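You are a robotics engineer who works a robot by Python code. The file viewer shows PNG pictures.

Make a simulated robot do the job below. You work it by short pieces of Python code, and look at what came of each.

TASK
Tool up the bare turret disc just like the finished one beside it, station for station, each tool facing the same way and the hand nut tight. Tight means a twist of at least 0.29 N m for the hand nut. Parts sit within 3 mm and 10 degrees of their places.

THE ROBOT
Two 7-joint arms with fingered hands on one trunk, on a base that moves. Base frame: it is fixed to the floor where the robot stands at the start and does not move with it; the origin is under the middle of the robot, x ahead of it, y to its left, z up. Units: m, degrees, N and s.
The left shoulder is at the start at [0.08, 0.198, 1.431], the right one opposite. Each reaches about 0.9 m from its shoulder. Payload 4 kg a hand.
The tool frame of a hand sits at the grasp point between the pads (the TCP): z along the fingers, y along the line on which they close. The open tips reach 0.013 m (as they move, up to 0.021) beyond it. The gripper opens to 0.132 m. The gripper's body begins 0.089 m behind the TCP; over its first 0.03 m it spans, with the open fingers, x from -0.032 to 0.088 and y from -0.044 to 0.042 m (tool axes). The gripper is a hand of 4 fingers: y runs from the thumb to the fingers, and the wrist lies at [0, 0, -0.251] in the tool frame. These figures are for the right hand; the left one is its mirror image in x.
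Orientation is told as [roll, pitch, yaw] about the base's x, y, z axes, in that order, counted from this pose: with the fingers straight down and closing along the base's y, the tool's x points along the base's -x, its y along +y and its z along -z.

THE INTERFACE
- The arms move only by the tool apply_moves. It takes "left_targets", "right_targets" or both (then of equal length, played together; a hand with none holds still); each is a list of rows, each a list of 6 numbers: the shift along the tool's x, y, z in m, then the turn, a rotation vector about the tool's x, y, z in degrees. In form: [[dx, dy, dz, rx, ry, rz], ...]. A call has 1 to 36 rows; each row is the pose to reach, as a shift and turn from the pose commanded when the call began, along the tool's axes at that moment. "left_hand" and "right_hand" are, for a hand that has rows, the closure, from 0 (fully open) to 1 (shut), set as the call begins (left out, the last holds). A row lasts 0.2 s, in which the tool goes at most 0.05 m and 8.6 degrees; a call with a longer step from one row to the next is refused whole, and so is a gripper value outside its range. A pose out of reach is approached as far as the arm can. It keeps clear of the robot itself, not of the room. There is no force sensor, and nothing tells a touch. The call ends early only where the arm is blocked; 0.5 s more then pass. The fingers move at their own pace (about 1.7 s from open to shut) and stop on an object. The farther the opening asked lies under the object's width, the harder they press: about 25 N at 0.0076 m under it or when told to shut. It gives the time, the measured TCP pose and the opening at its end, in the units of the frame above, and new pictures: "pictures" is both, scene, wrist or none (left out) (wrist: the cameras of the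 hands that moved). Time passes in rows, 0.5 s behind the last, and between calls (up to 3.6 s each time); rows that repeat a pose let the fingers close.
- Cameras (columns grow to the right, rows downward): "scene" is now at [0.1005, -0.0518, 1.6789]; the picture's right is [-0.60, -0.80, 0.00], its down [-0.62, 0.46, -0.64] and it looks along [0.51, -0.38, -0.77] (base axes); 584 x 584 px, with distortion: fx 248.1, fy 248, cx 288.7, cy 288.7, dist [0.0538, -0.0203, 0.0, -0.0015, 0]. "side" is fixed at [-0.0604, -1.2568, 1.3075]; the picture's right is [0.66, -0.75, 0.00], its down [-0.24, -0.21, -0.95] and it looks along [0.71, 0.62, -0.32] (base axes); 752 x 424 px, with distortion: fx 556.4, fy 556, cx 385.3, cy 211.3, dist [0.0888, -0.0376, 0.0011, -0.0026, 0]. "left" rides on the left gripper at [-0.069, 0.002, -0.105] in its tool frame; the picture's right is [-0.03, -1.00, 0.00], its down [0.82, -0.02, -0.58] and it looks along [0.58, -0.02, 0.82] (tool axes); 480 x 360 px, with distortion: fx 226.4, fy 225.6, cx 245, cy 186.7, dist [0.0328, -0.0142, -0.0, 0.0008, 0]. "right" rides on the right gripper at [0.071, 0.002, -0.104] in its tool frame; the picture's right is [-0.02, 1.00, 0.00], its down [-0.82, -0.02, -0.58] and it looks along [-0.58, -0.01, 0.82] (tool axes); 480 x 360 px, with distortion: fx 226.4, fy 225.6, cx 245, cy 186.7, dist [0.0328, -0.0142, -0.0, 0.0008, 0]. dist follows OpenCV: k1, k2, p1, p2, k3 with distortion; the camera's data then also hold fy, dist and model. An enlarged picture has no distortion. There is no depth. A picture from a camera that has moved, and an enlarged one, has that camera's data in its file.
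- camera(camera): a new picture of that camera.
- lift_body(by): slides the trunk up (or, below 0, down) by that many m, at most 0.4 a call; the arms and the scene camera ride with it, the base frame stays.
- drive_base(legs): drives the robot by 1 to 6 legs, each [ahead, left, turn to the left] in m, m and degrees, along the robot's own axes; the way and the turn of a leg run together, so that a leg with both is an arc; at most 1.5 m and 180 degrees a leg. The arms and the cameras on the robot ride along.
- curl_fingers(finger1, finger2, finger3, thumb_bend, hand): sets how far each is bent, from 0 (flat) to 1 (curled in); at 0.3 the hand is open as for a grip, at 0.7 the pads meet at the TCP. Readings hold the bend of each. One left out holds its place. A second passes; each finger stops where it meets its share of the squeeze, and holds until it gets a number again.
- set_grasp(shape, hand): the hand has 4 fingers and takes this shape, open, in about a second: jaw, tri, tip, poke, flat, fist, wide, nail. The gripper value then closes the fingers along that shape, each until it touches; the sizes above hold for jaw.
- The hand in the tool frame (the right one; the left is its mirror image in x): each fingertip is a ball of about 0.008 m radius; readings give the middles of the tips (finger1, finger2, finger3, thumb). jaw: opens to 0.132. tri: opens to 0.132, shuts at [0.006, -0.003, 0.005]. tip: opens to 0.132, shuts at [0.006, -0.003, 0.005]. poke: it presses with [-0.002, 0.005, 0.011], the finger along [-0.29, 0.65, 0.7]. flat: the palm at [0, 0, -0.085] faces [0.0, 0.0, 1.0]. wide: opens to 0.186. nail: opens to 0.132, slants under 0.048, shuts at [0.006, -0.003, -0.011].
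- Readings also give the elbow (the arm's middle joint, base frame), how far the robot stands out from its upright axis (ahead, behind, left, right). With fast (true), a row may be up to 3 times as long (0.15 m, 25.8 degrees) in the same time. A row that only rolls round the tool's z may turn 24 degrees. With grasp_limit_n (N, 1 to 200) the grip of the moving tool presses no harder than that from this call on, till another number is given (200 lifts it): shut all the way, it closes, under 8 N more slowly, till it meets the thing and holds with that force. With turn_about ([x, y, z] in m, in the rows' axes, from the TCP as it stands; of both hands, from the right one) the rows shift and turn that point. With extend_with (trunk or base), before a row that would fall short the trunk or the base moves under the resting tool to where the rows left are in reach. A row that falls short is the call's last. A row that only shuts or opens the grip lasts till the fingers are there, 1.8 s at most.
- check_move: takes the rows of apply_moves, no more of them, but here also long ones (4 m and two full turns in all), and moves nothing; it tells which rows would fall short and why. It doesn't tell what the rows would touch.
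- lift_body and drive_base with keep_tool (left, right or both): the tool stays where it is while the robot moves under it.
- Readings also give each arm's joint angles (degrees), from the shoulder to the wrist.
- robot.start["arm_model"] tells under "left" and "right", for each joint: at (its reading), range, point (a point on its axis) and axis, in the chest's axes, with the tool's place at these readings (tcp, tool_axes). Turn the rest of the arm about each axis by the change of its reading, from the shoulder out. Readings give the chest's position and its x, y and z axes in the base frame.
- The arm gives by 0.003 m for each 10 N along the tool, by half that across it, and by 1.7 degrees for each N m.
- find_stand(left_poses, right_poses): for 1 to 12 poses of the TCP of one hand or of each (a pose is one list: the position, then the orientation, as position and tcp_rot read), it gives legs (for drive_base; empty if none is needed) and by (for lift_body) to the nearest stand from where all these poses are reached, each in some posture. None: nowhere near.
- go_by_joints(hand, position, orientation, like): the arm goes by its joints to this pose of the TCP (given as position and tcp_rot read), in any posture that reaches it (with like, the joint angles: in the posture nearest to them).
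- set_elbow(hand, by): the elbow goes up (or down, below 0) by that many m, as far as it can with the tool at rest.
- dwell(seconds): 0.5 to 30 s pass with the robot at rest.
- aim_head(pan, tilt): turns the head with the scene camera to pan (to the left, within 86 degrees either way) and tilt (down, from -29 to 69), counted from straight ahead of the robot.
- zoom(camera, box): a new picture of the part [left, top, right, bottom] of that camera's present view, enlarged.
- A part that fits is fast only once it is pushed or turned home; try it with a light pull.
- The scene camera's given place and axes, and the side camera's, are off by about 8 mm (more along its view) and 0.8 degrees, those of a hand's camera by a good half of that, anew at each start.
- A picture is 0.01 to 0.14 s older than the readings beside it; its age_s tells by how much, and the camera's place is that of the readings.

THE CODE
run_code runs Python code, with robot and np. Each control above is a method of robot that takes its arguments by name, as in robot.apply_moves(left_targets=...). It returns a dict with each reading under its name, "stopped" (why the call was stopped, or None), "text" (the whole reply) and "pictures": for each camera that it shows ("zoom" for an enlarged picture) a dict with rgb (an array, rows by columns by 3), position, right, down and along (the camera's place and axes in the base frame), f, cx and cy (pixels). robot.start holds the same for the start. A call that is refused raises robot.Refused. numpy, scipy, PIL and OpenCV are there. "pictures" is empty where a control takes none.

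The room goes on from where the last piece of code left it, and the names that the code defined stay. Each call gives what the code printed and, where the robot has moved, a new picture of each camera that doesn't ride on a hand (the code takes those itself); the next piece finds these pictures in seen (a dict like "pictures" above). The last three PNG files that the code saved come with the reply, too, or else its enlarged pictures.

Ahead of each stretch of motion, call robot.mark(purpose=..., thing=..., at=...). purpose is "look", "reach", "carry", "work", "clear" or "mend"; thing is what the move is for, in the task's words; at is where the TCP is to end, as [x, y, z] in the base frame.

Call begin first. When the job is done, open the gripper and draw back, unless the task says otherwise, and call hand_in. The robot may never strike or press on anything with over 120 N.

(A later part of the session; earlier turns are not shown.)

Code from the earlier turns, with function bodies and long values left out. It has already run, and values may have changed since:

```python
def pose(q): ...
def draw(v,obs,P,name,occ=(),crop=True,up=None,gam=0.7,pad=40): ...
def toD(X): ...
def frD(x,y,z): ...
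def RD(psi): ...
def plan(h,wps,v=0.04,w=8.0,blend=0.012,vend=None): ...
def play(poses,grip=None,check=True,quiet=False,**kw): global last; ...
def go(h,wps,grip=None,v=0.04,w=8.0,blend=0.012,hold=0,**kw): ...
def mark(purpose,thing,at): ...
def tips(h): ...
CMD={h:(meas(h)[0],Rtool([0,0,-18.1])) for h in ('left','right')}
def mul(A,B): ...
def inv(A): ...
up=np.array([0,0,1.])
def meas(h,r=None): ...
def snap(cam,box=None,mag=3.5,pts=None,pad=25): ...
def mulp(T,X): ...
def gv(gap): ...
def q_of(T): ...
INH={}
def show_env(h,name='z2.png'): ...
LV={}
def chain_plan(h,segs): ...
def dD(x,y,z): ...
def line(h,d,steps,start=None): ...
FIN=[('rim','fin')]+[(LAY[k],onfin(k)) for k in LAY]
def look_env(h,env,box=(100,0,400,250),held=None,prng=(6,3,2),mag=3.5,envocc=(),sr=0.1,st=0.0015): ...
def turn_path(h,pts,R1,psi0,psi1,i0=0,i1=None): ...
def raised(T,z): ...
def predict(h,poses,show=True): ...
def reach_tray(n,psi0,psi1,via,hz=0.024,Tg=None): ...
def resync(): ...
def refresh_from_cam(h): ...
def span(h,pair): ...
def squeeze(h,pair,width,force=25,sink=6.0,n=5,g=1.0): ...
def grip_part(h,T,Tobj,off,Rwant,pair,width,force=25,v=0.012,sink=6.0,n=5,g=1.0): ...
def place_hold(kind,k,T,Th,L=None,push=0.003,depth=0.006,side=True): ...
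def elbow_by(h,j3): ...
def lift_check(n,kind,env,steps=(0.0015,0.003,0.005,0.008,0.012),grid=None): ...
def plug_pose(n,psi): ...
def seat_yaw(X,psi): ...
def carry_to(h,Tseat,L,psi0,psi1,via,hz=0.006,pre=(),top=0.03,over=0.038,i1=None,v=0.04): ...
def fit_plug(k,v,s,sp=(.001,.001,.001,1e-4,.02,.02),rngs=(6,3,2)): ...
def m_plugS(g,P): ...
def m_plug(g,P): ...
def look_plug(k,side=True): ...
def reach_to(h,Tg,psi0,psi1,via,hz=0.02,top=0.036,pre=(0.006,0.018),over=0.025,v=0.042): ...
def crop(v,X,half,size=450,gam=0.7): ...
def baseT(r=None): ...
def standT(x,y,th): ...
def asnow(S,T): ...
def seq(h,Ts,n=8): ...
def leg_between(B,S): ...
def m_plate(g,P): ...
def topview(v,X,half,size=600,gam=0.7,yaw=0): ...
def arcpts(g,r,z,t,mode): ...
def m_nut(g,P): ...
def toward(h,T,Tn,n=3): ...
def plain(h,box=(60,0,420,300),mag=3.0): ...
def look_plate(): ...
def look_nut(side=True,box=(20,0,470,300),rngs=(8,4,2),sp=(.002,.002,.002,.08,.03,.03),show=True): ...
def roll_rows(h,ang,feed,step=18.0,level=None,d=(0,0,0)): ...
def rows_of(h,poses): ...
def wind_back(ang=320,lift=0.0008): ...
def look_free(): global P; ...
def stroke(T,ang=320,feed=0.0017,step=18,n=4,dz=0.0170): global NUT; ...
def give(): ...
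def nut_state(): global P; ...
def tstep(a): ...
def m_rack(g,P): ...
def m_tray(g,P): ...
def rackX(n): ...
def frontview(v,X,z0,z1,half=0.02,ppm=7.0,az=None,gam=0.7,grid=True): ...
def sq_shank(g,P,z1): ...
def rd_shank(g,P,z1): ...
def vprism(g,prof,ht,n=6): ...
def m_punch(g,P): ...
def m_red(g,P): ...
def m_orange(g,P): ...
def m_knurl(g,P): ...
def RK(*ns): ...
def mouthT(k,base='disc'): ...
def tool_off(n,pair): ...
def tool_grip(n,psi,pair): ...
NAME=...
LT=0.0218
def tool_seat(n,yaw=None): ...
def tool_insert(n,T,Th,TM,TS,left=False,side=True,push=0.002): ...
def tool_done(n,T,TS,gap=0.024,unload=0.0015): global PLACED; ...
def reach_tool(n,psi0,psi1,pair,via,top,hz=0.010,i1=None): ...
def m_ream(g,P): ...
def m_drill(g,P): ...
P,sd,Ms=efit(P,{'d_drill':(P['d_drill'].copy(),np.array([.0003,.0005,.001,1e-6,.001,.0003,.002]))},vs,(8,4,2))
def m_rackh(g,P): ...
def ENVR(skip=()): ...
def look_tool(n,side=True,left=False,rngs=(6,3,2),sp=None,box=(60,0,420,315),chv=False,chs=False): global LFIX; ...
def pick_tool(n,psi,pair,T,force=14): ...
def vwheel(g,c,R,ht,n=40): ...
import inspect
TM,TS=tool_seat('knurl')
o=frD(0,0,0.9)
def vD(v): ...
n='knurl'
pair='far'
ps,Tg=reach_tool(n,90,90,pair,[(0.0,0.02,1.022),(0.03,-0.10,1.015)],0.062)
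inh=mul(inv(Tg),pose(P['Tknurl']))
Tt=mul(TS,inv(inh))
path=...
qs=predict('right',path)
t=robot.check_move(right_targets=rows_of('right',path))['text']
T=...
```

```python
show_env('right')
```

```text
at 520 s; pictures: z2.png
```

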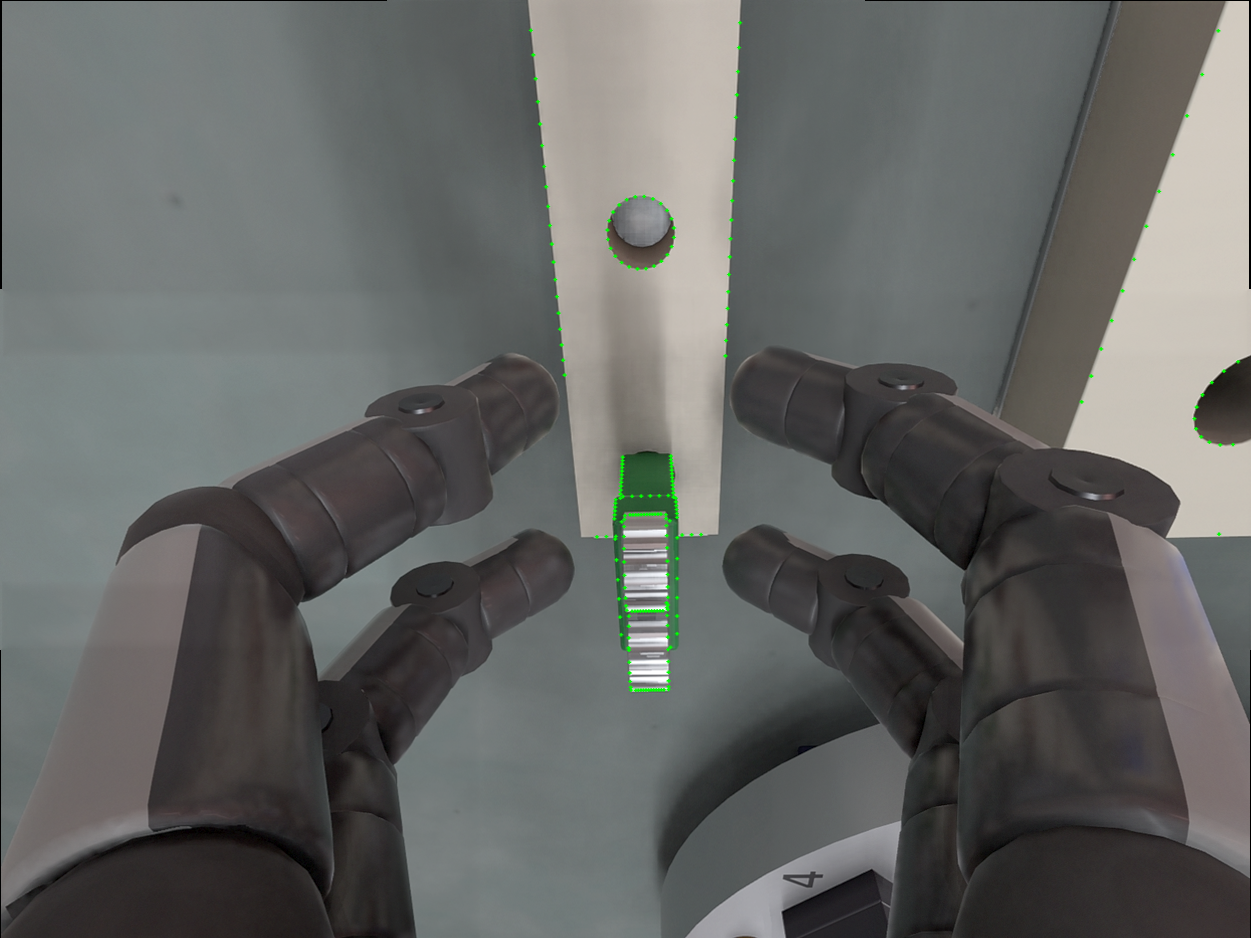

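```python
T,Th,tip=pick_tool(n,90,pair,T)
```

```text
t 521.3 right at [ 0.1288 -0.2288  0.8921] err mm [-1.5  0.5  2.6] deg [ 0.3 -0.1 -0. ] gap 0.0314 j [-5.1, 26.0, 31.0, 30.2, 33.4, -105.3, -141.2] trunk 1.4098  
t 523.5 right at [ 0.1291 -0.2289  0.8922] err mm [-1.1 -1.1  1.5] deg [-0.1 -0.  -0.3] gap 0.0023 j [-5.1, 25.9, 31.1, 30.2, 33.3, -105.2, -141.2] trunk 1.4098  
jaw [0.72, 0.68, 0.68, 0.7] [[17.6, 5.4, 4.2], [-18.2, 11.2, 4.4], [-17.9, -11.6, 4.9], [17.7, -6.0, 4.2]]
span 6.8 of 11.8
t 525.0 right at [ 0.1312 -0.2288  0.9224] err mm [ 1.  -1.1  0.7] deg [-0.  -0.1 -0.1] gap 0.002 j [-5.2, 23.6, 37.1, 31.2, 36.4, -111.6, -138.0] trunk 1.4098  
jaw [0.72, 0.68, 0.68, 0.7] [[17.6, 5.4, 4.2], [-18.2, 11.2, 4.4], [-17.9, -11.6, 4.9], [17.7, -6.0, 4.2]]
edges [(106, 113, 0.21)]
R274 shift [0.13 0.01 0.02] deg [ 0.06  0.03 -0.04] sd [0.23 0.28 0.18]
 true [ 0.1301 -0.2277  0.9217] psi 90.02 tilt [ 0.07 -0.18] | true-cmd [-0.09  0.03 -0.05] [ 0.07 -0.18  0.02] | true-rep [0.61 0.81 0.55]
scores [111.3, 109.6, 109.5, 108.5]
edges [(136, 147, 0.24), (43, 55, 0.16)]
held: yaw 90.01 tilt [-0.1 -0.3] base-target [ 0.01  0.63 32.17] tip-target [ 0.13  0.59 10.37] sd [0.06 0.09 0.12] [0.15 0.13 0.07]
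in tool [-18.56  -0.02  27.8 ] moved [-1.38 -0.02  1.28]
at 525 s; pictures: scene, side, z1.png
```

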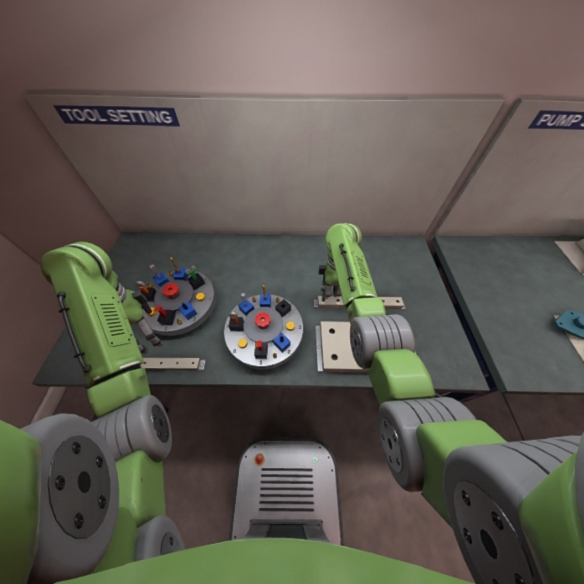

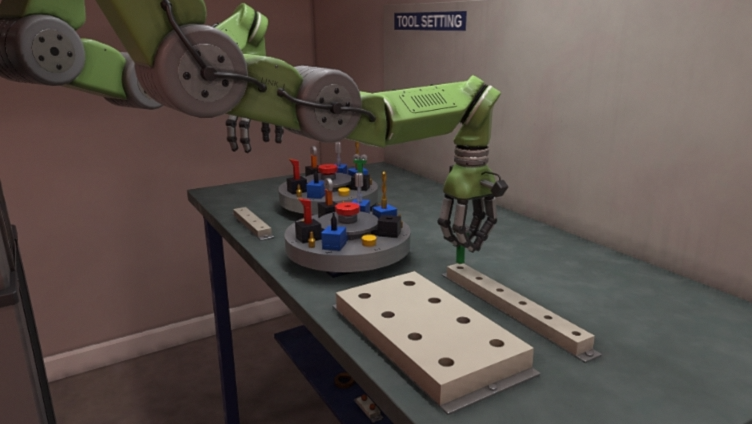

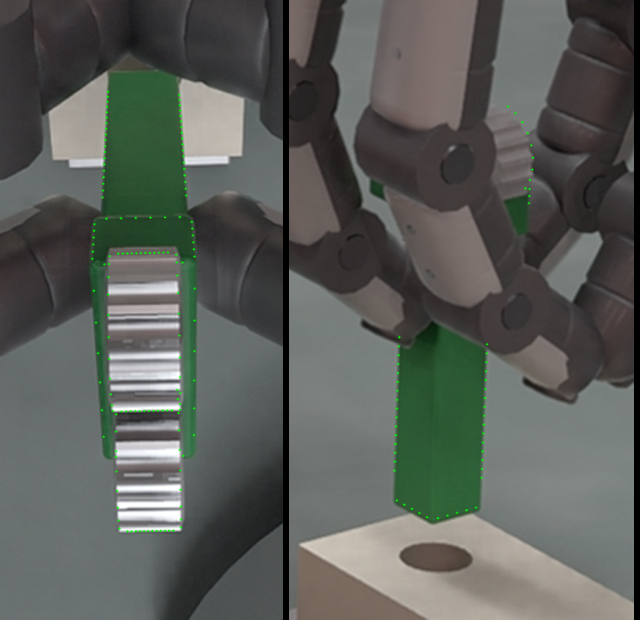

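```python
TM,TS=tool_seat(n)
ps,Tt=carry_to('right',TM,LT,90,135,[(0.115,-0.175,0.995)],top=0.02,over=0.025,hz=0.008)
for p_,R_ in ps: print(toD(mulp(mul((p_,R_),INH['right']),[0,0,-LT])).round(3),end=' ')
print()
play({'right':ps})
T,Th,tip=look_tool(n)
```

```text
predict end [ -23.   18.   43.   38.   42. -122. -160.] min x3 0.122 j7 -160.0 -136.0 j6 132.0
9 every row is in reach
[ 0.13  -0.208  0.888] [ 0.122 -0.19   0.912] [ 0.114 -0.169  0.933] [ 0.103 -0.145  0.948] [ 0.09  -0.118  0.952] [ 0.076 -0.091  0.957] [ 0.064 -0.066  0.96 ] [ 0.062 -0.062  0.945] [ 0.062 -0.062  0.937] 
t 527.4 right at [ 0.0738 -0.0751  0.9875] err mm [-1.6  0.2  0.5] deg [-0.2 -0.  -0.4] gap 0.002 j [-22.8, 16.7, 49.0, 36.6, 45.6, -128.0, -155.7] trunk 1.4098  
edges [(424, 454, 0.31)]
R276 shift [-0.05  0.09  0.06] deg [ 0.06  0.01 -0.13] sd [0.2  0.15 0.07]
 true [ 0.0746 -0.075   0.9856] psi 134.82 tilt [-0.13 -0.06] | true-cmd [-0.88  0.35 -1.39] [-0.16 -0.26 -0.19] | true-rep [ 1.1 -0.7 -0.9]
edges [(138, 148, 0.22), (103, 105, 0.26)]
held: yaw 134.79 tilt [-0.46 -0.11] base-target [-0.81  0.06 28.36] tip-target [-0.76 -0.11  6.56] sd [0.04 0.06 0.08] [0.13 0.09 0.06]
in tool [-18.44   0.23  27.76] moved [ 0.12  0.25 -0.04]
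at 527 s; pictures: scene, side, z1.png
```

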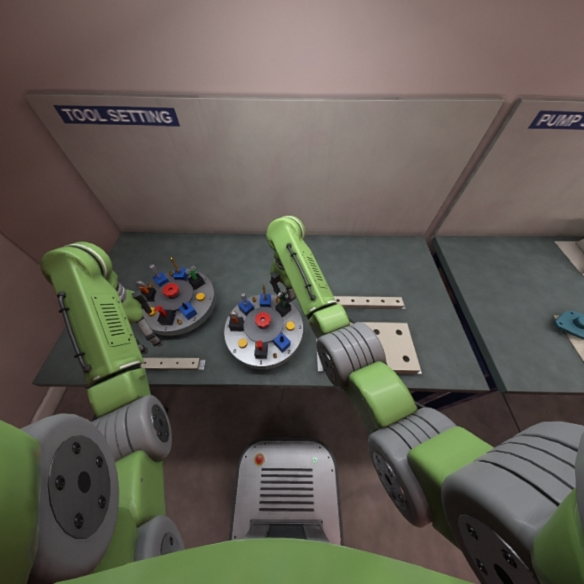

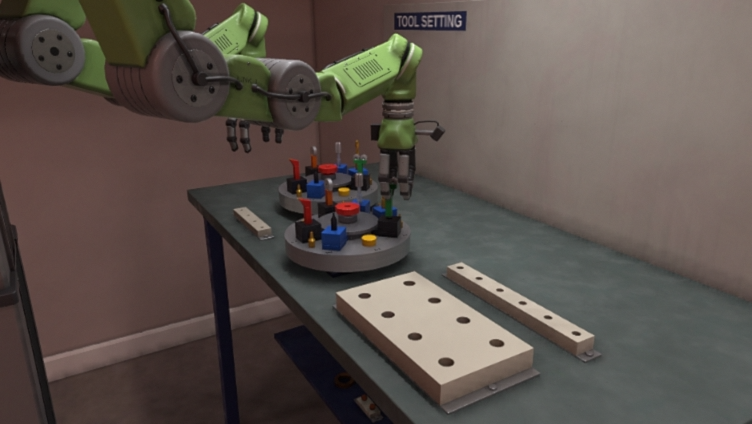

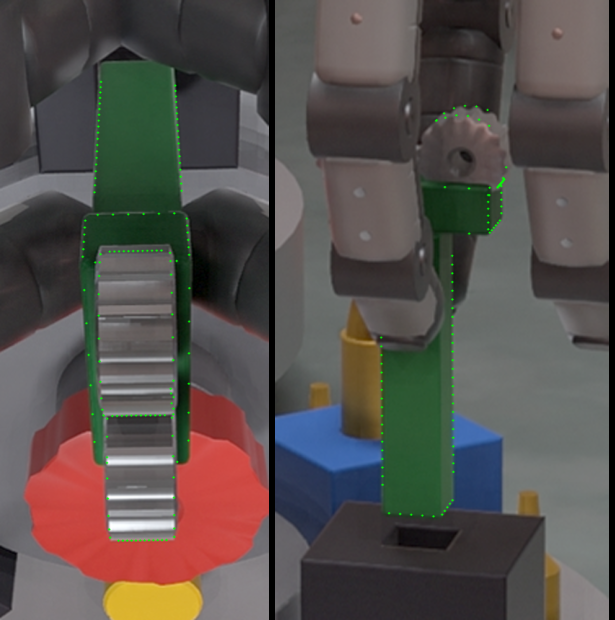

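```python
T,Th,tip,ok=tool_insert(n,T,Th,TM,TS); print(ok)
```

```text
t 528.1 right at [ 0.0768 -0.0756  0.983 ] err mm [0.4 0.1 0.5] deg [-0.3 -0.2 -0.2] gap 0.002 j [-22.5, 16.9, 48.2, 36.8, 45.4, -127.1, -157.1] trunk 1.4098  
edges [(402, 438, 0.33)]
R278 shift [-0.26  0.06  0.13] deg [ 0.12 -0.08 -0.15] sd [0.2  0.15 0.07]
 true [ 0.076  -0.0754  0.9816] psi 135.33 tilt [ 0.33 -0.06] | true-cmd [-0.38  0.19 -0.9 ] [-0.16 -0.37  0.12] | true-rep [ 1.31 -0.14 -0.79]
edges [(139, 148, 0.25), (98, 101, 0.29)]
held: yaw 135.33 tilt [-0.02 -0.08] base-target [ 0.46 -0.27 24.47] tip-target [ 0.49 -0.27  2.67] sd [0.04 0.05 0.08] [0.13 0.09 0.06]
in tool [-18.44   0.27  27.76] moved [ 0.    0.04 -0.  ]
t 529.5 right at [ 0.0758 -0.0747  0.9747] err mm [-0.1  0.7 -0.1] deg [-0.5 -0.1 -0.2] gap 0.002 j [-22.5, 17.2, 46.9, 36.8, 44.4, -125.5, -157.5] trunk 1.4091  
edges [(387, 414, 0.37)]
R280 shift [-0.21  0.14  0.12] deg [ 0.14  0.01 -0.13] sd [0.19 0.14 0.07]
 true [ 0.0759 -0.0752  0.9735] psi 134.77 tilt [0.23 0.01] | true-cmd [ 0.06  0.21 -1.35] [-0.28 -0.38 -0.11] | true-rep [ 0.81 -0.49 -1.03]
edges [(142, 148, 0.36), (95, 97, 0.26)]
held: yaw 134.25 tilt [0.02 0.8 ] base-target [ 0.14  0.08 16.36] tip-target [-0.17  0.08 -5.44] sd [0.05 0.06 0.09] [0.16 0.11 0.07]
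in tool [-18.73   0.48  27.72] moved [-0.29  0.22 -0.03]
t 530.8 right at [ 0.0756 -0.0757  0.9563] err mm [-0.1 -0.2  1.8] deg [-0.4 -0.1 -0.2] gap 0.002 j [-22.5, 17.8, 43.8, 37.1, 42.3, -121.9, -159.7] trunk 1.4092  
jaw [0.72, 0.68, 0.69, 0.7] [[17.6, 5.4, 4.2], [-18.2, 11.2, 4.4], [-17.9, -11.6, 4.9], [17.7, -6.0, 4.2]]
edges [(342, 358, 0.41)]
R282 shift [-0.32 -0.15  0.03] deg [ 0.06 -0.11 -0.  ] sd [0.18 0.12 0.07]
 true [ 0.0758 -0.0753  0.955 ] psi 134.73 tilt [ 0.31 -0.01] | true-cmd [0.05 0.25 0.58] [-0.2  -0.4  -0.16] | true-rep [ 0.28  2.17 -1.73]
edges [(120, 129, 0.56), (71, 74, 0.5)]
held: yaw 134.72 tilt [0.28 1.06] base-target [-0.1  -0.19 -1.18] tip-target [ -0.5   -0.08 -22.98] sd [0.08 0.11 0.09] [0.15 0.17 0.11]
in tool [-18.62   0.76  26.84] moved [ 0.11  0.27 -0.88]
above seat mm 0.82
True
at 531 s; pictures: scene, side, z1.png
```

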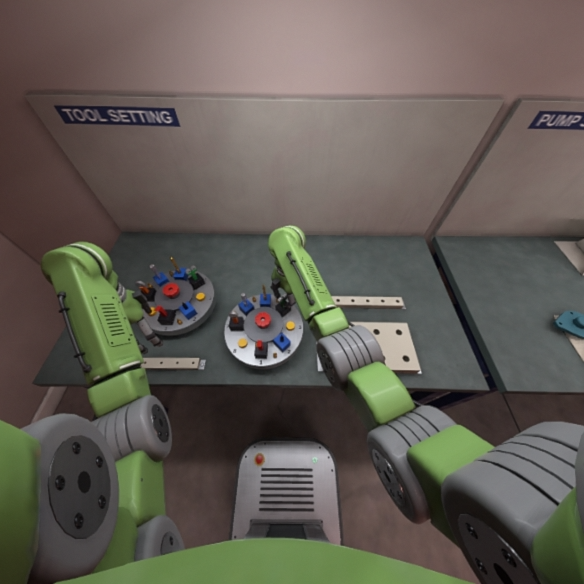

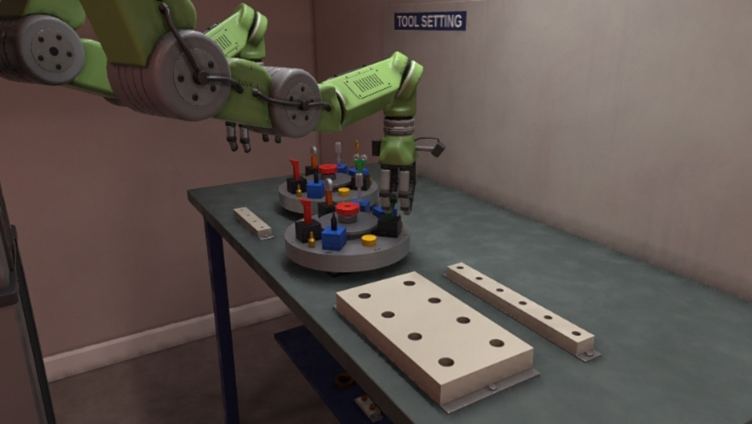

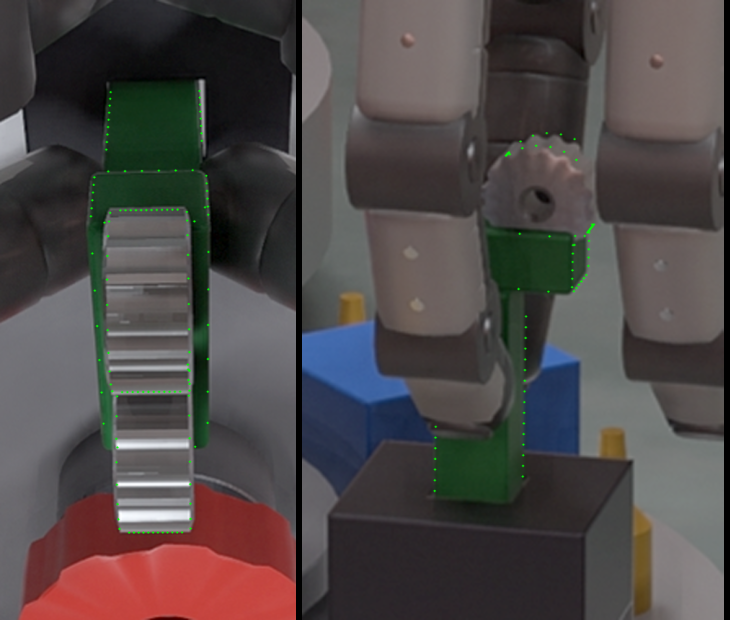

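```python
for nm in ['knurl','orange','drill','red','ream','punch']:
    print(nm, 'finished z %.4f'%P['F'+nm][2], 'fin disc z %.4f'%P['fin'][2], 'bare disc z %.4f'%P['disc'][2], 'T z %.4f'%P['T'+nm][2])
print('held z',Th[0][2], 'TS',TS[0][2])
print(P['d_knurl'],P['d_tip'],P['d_shank'], P['d_hold'])
print(toD(meas('right')[0]), toD(CMD['right'][0]), toD(T[0]))
```

```text
knurl finished z 0.9276 fin disc z 0.8956 bare disc z 0.8957 T z 0.8618
orange finished z 0.9274 fin disc z 0.8956 bare disc z 0.8957 T z 0.9275
drill finished z 0.9270 fin disc z 0.8956 bare disc z 0.8957 T z 0.9275
red finished z 0.9274 fin disc z 0.8956 bare disc z 0.8957 T z 0.9275
ream finished z 0.9277 fin disc z 0.8956 bare disc z 0.8957 T z 0.9275
punch finished z 0.9288 fin disc z 0.8956 bare disc z 0.8957 T z 0.9275
held z 0.9282716063982154 TS 0.927456281101344
[0.0362 0.0155 0.0057 0.0451 0.0086 0.01   0.0503 0.0036] [0.0081] [0.0097 0.028  0.0015] [0.021  0.0199 0.018  0.0338 0.0349 0.0157 0.0135 0.0062 0.0063]
[ 0.0756 -0.0757  0.9563] [ 0.0757 -0.0755  0.9545] [ 0.0758 -0.0753  0.955 ]
at 531 s; pictures: none, as the robot has not moved
```

```python
s=LV['side']; print(s.keys())
```

```text
dict_keys(['rgb', 'f', 'cx', 'cy', 'position', 'right', 'down', 'along', 'cam', 'shot', 'rd', 'T0', 'fl'])
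at 531 s; pictures: none, as the robot has not moved
```

```python
c=Th[0]
s=snap('side',pts=[c-0.02*up,c+0.065*up],mag=6,pad=10)
print(s['rgb'].shape, s['f'])
P['tmp']=q_of(TS); P['tmp2']=q_of(Th)
a=draw(s,[('knurl','tmp'),('black','S4')],P,'a.png',crop=False,up=3)
b=draw(s,[('knurl','tmp2'),('black','S4')],P,'b.png',crop=False,up=3)
print(type(a))
```

```text
(421, 752, 3) 3296.1
<class 'numpy.ndarray'>
at 531 s; pictures: none, as the robot has not moved
```

```python
from PIL import Image
print(a.shape)
w=a.shape[1]
Image.fromarray(np.hstack([a[:,w//2-380:w//2+380],b[:,w//2-380:w//2+380]])).save('z1.png')
```

```text
(1263, 2256, 3)
at 531 s; pictures: z1.png
```

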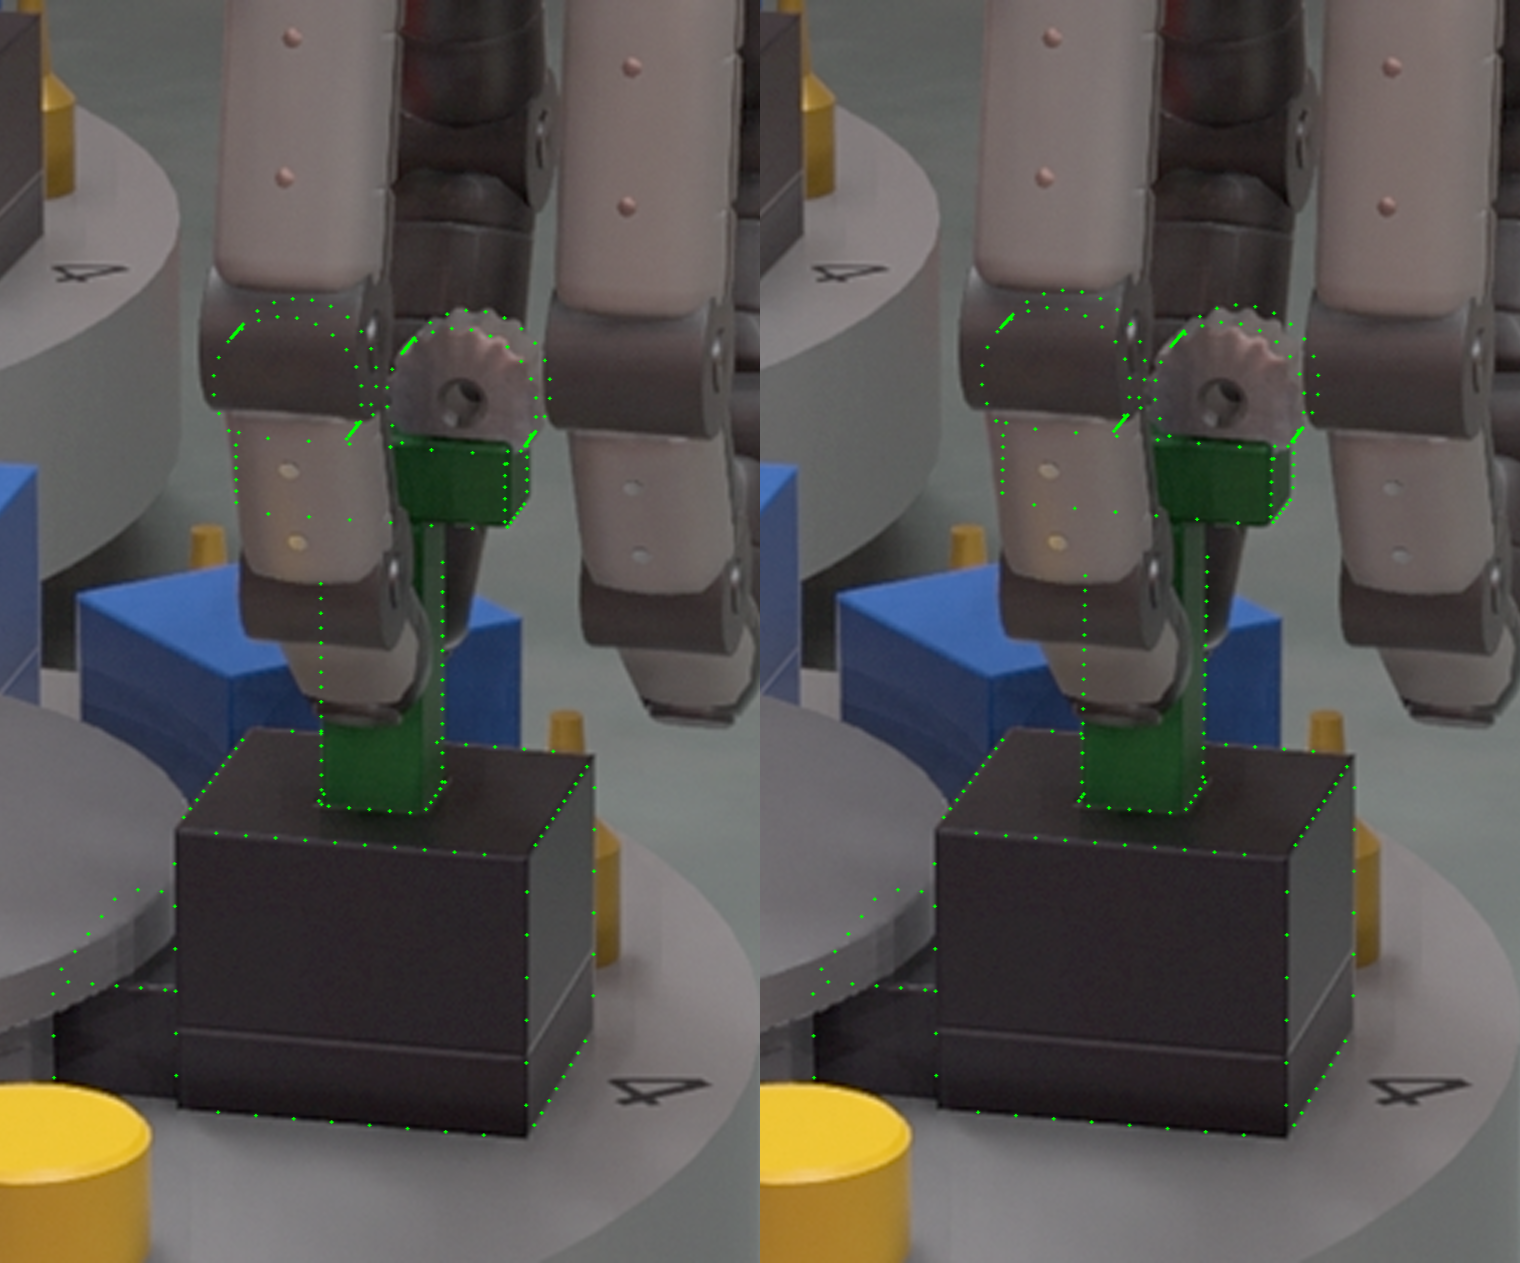

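```python
p_,R_=CMD['right']; mark('work',NAME[n],p_-0.002*up)
play({'right':[(p_-0.002*up,R_)]}); tips('right')
T,Th,tip=look_tool(n); print('above seat mm %.2f'%((Th[0]-TS[0])[2]*1e3))
```

```text
t 531.3 right at [ 0.0755 -0.076   0.9559] err mm [-0.2 -0.5  3.4] deg [-0.2 -0.4 -0.3] gap 0.002 j [-22.4, 17.7, 43.7, 37.2, 42.3, -121.7, -159.9] trunk 1.4092  
jaw [0.72, 0.68, 0.69, 0.7] [[17.6, 5.4, 4.2], [-18.2, 11.2, 4.4], [-17.9, -11.6, 4.9], [17.7, -6.0, 4.2]]
edges [(343, 358, 0.39)]
R285 shift [-0.17 -0.16 -0.03] deg [ 0.   -0.1   0.02] sd [0.18 0.12 0.07]
 true [ 0.0756 -0.0755  0.9546] psi 134.76 tilt [ 0.48 -0.09] | true-cmd [-0.15  0.04  2.16] [-0.03 -0.48 -0.12] | true-rep [ 1.91  0.3  -0.85]
edges [(121, 128, 0.68), (70, 73, 0.62)]
held: yaw 134.64 tilt [0.72 0.93] base-target [-0.18 -0.08 -1.18] tip-target [ -0.53   0.19 -22.97] sd [0.08 0.12 0.09] [0.16 0.18 0.11]
in tool [-18.73   0.51  26.44] moved [-0.11 -0.24 -0.4 ]
above seat mm 0.82
at 531 s; pictures: scene, side, z1.png
```

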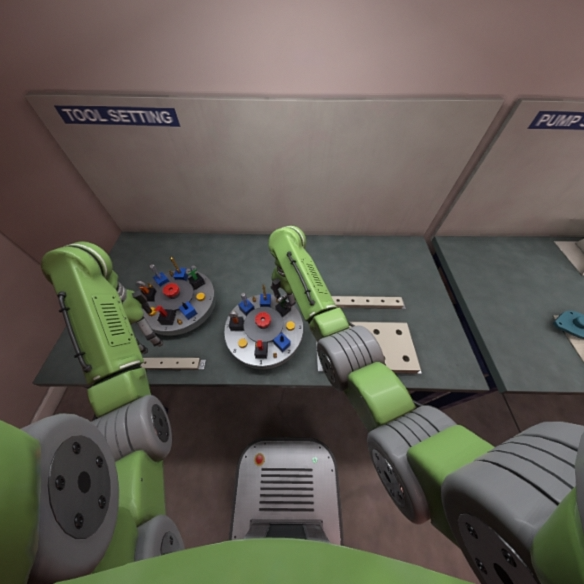

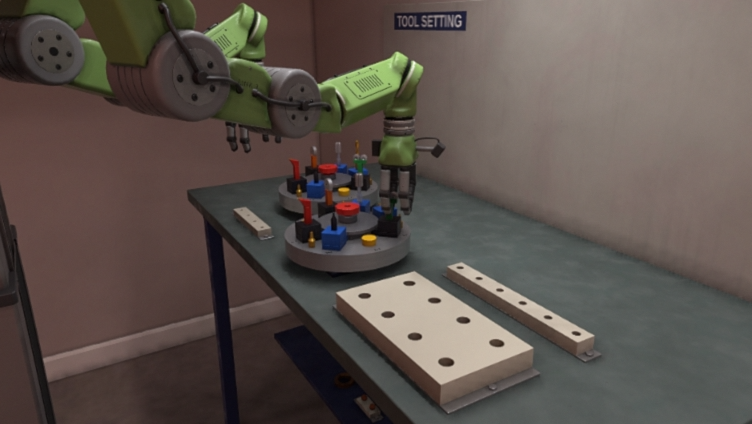

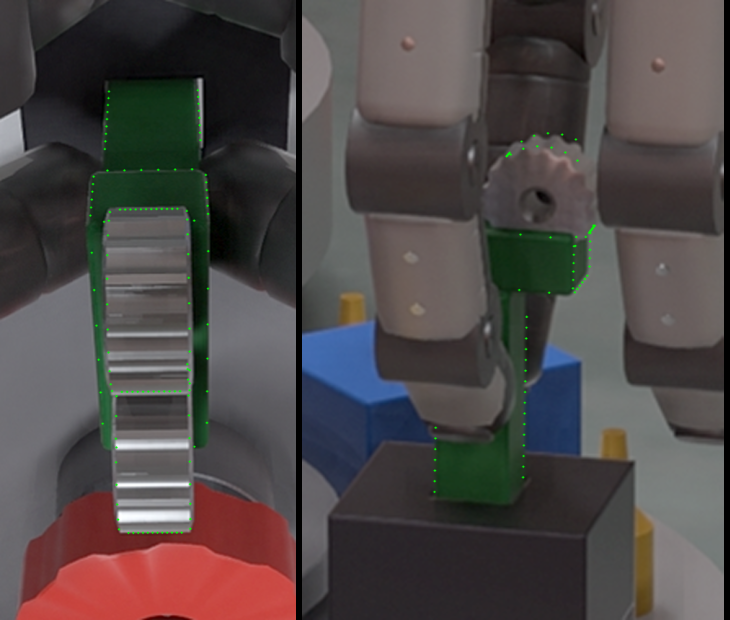

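```python
c=P['Fknurl'][:3]
s2=snap('side',pts=[c-0.02*up,c+0.065*up],mag=6,pad=10)
b=draw(s2,[('knurl','Fknurl'),FIN[4]],P,'b.png',crop=False,up=3)
w=b.shape[1]; Image.fromarray(b[:,w//2-480:w//2+480]).save('z1.png')
```

```text
at 531 s; pictures: z1.png
```

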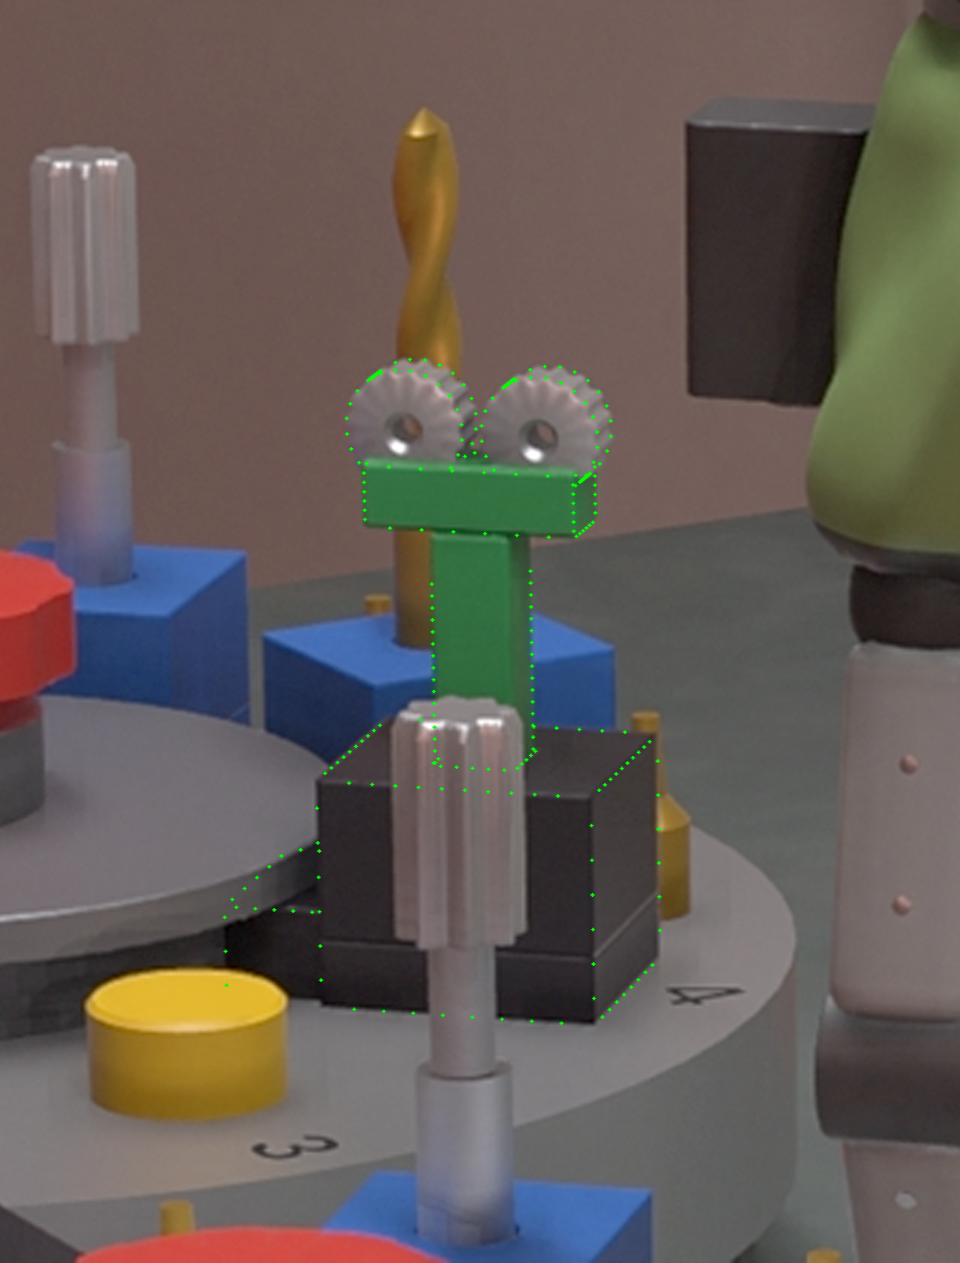

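```python
tool_done(n,T,TS,gap=0.026,unload=0.0035)
pl,Rl=meas('left'); print('left',toD(pl))
tl=[mulp((pl,Rl),[sx*0.018,sy*0.055,0.013]) for sx in(-1,1) for sy in (-1,1)]
for nm,h in dict(punch=.038,ream=.068,drill=.084,red=.055,orange=.06,knurl=.059).items():
    for pre in 'FT':
        top=P[pre+nm][:3]+h*up; print(pre+nm,round(min(np.linalg.norm(t-top) for t in tl),3),end='; ')
print()
p0,R0=CMD['right']; print(toD(p0))
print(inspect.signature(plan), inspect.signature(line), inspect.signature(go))
```

```text
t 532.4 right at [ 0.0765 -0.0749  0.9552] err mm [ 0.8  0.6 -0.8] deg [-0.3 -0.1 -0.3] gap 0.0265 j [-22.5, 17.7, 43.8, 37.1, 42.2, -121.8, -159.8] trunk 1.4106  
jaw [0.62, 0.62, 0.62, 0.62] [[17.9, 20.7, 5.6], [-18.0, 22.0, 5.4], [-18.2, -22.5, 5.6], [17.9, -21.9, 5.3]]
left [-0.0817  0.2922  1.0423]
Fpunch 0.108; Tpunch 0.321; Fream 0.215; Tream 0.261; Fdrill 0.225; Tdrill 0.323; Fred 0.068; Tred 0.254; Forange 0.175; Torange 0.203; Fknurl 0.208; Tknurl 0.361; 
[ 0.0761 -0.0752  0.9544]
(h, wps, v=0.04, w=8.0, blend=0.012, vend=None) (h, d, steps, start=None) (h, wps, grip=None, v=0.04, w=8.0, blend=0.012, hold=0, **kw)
at 532 s; pictures: scene, side
```

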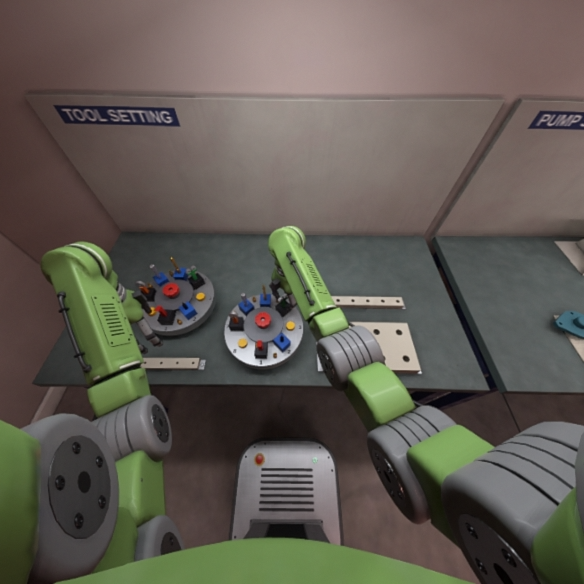

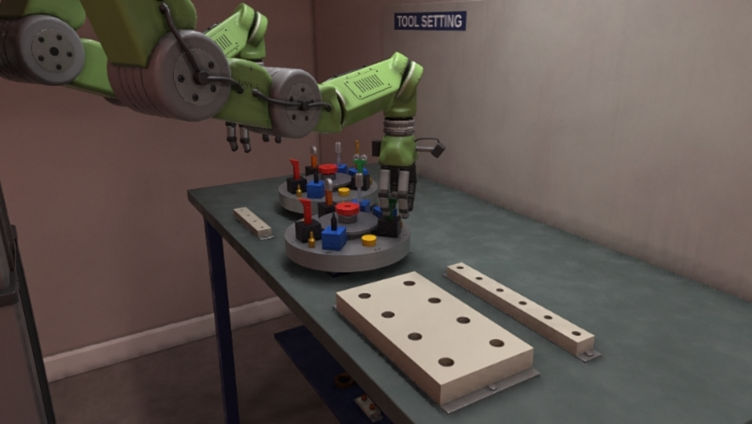

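```python
p0,R0=CMD['right']; out=dD(0.707,-0.707,0)
end=frD(0.085,-0.20,1.085)
first=[(p0+z*up+o_*out,R0) for z,o_ in ((0.007,0.001),(0.020,0.004),(0.038,0.010),(0.060,0.020))]
wp=turn_path('right',[first[-1][0],p0+0.092*up+0.045*out+dD(-0.01,-0.01,0),end],RD(112),135,112,0,2)
ps=chain_plan('right',[first,(wp[1:],dict(v=0.036,blend=0.01))]); predict('right',ps)
for p_,R_ in ps: print(toD(p_).round(3),end=' ')
t=robot.check_move(right_targets=rows_of('right',ps))['text']; print(t[:200])
if 'every' in t.split('\n')[0]:
    mark('clear',NAME[n],end); play({'right':ps},{'right':0.0})
```

```text
predict end [  -9.    9.   74.   29.   58. -146. -134.] min x3 0.104 j7 -159.0 -134.0 j6 146.0
[ 0.077 -0.076  0.961] [ 0.079 -0.078  0.974] [ 0.083 -0.082  0.992] [ 0.09  -0.089  1.014] [ 0.093 -0.099  1.025] [ 0.097 -0.121  1.047] [ 0.093 -0.149  1.061] [ 0.088 -0.178  1.075] [ 0.086 -0.194  1.082] [ 0.085 -0.2    1.085] every row is in reach
right fingertips at the last pose, as now bent (base frame): [[0.7, -0.725, 1.085], [0.697, -0.689, 1.085], [0.741, -0.686, 1.085], [0.742, -0.722, 1.085]]
t 534.8 right at [ 0.0838 -0.2009  1.0883] err mm [-1.2 -0.9  3.3] deg [-0.2 -0.3 -0.3] gap 0.1316 j [-8.9, 8.9, 74.8, 28.5, 58.3, -145.8, -134.0] trunk 1.4097
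at 535 s; pictures: scene, side
```

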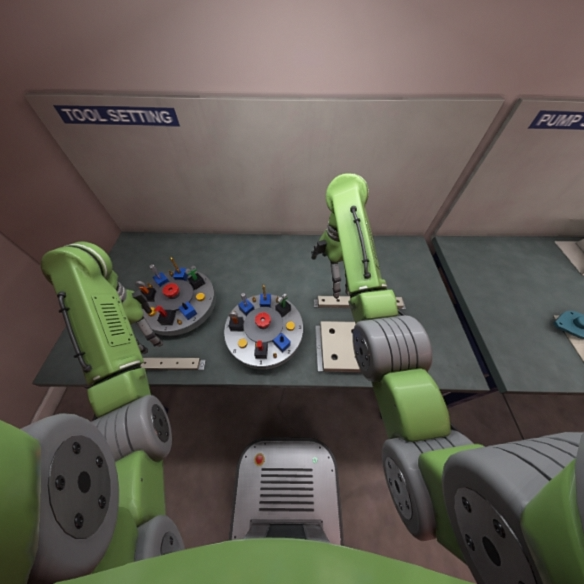

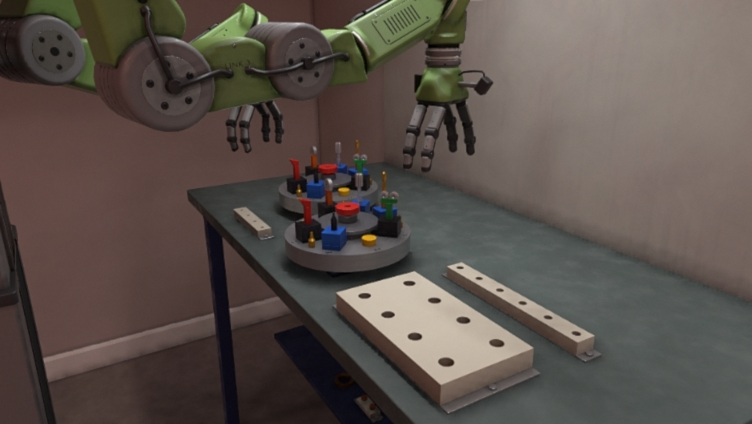

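```python
z1=robot.zoom(camera='side',box=[262,130,432,285])['pictures']['zoom']['rgb']
za=robot.zoom(camera='scene',box=[122,245,222,345])['pictures']['zoom']['rgb']
zb=robot.zoom(camera='scene',box=[213,275,313,375])['pictures']['zoom']['rgb']
print(z1.shape,za.shape)
Image.fromarray(np.hstack([za,zb])).resize((1752,876),Image.LANCZOS).save('z1.png')
s=snap('side',box=(275,135,420,280),mag=6)
Image.fromarray(s['rgb'].astype(np.uint8)).resize((int(s['rgb'].shape[1]*1.5),int(s['rgb'].shape[0]*1.5)),Image.LANCZOS).save('z2.png')
r_=robot.camera(camera='right')['pictures']['right']['rgb']; l_=robot.camera(camera='left')['pictures']['left']['rgb']
Image.fromarray(np.hstack([l_,r_])).resize((1920,720),Image.LANCZOS).save('z3.png')
```

```text
(421, 752, 3) (584, 584, 3)
at 535 s; pictures: z1.png, z2.png, z3.png
```

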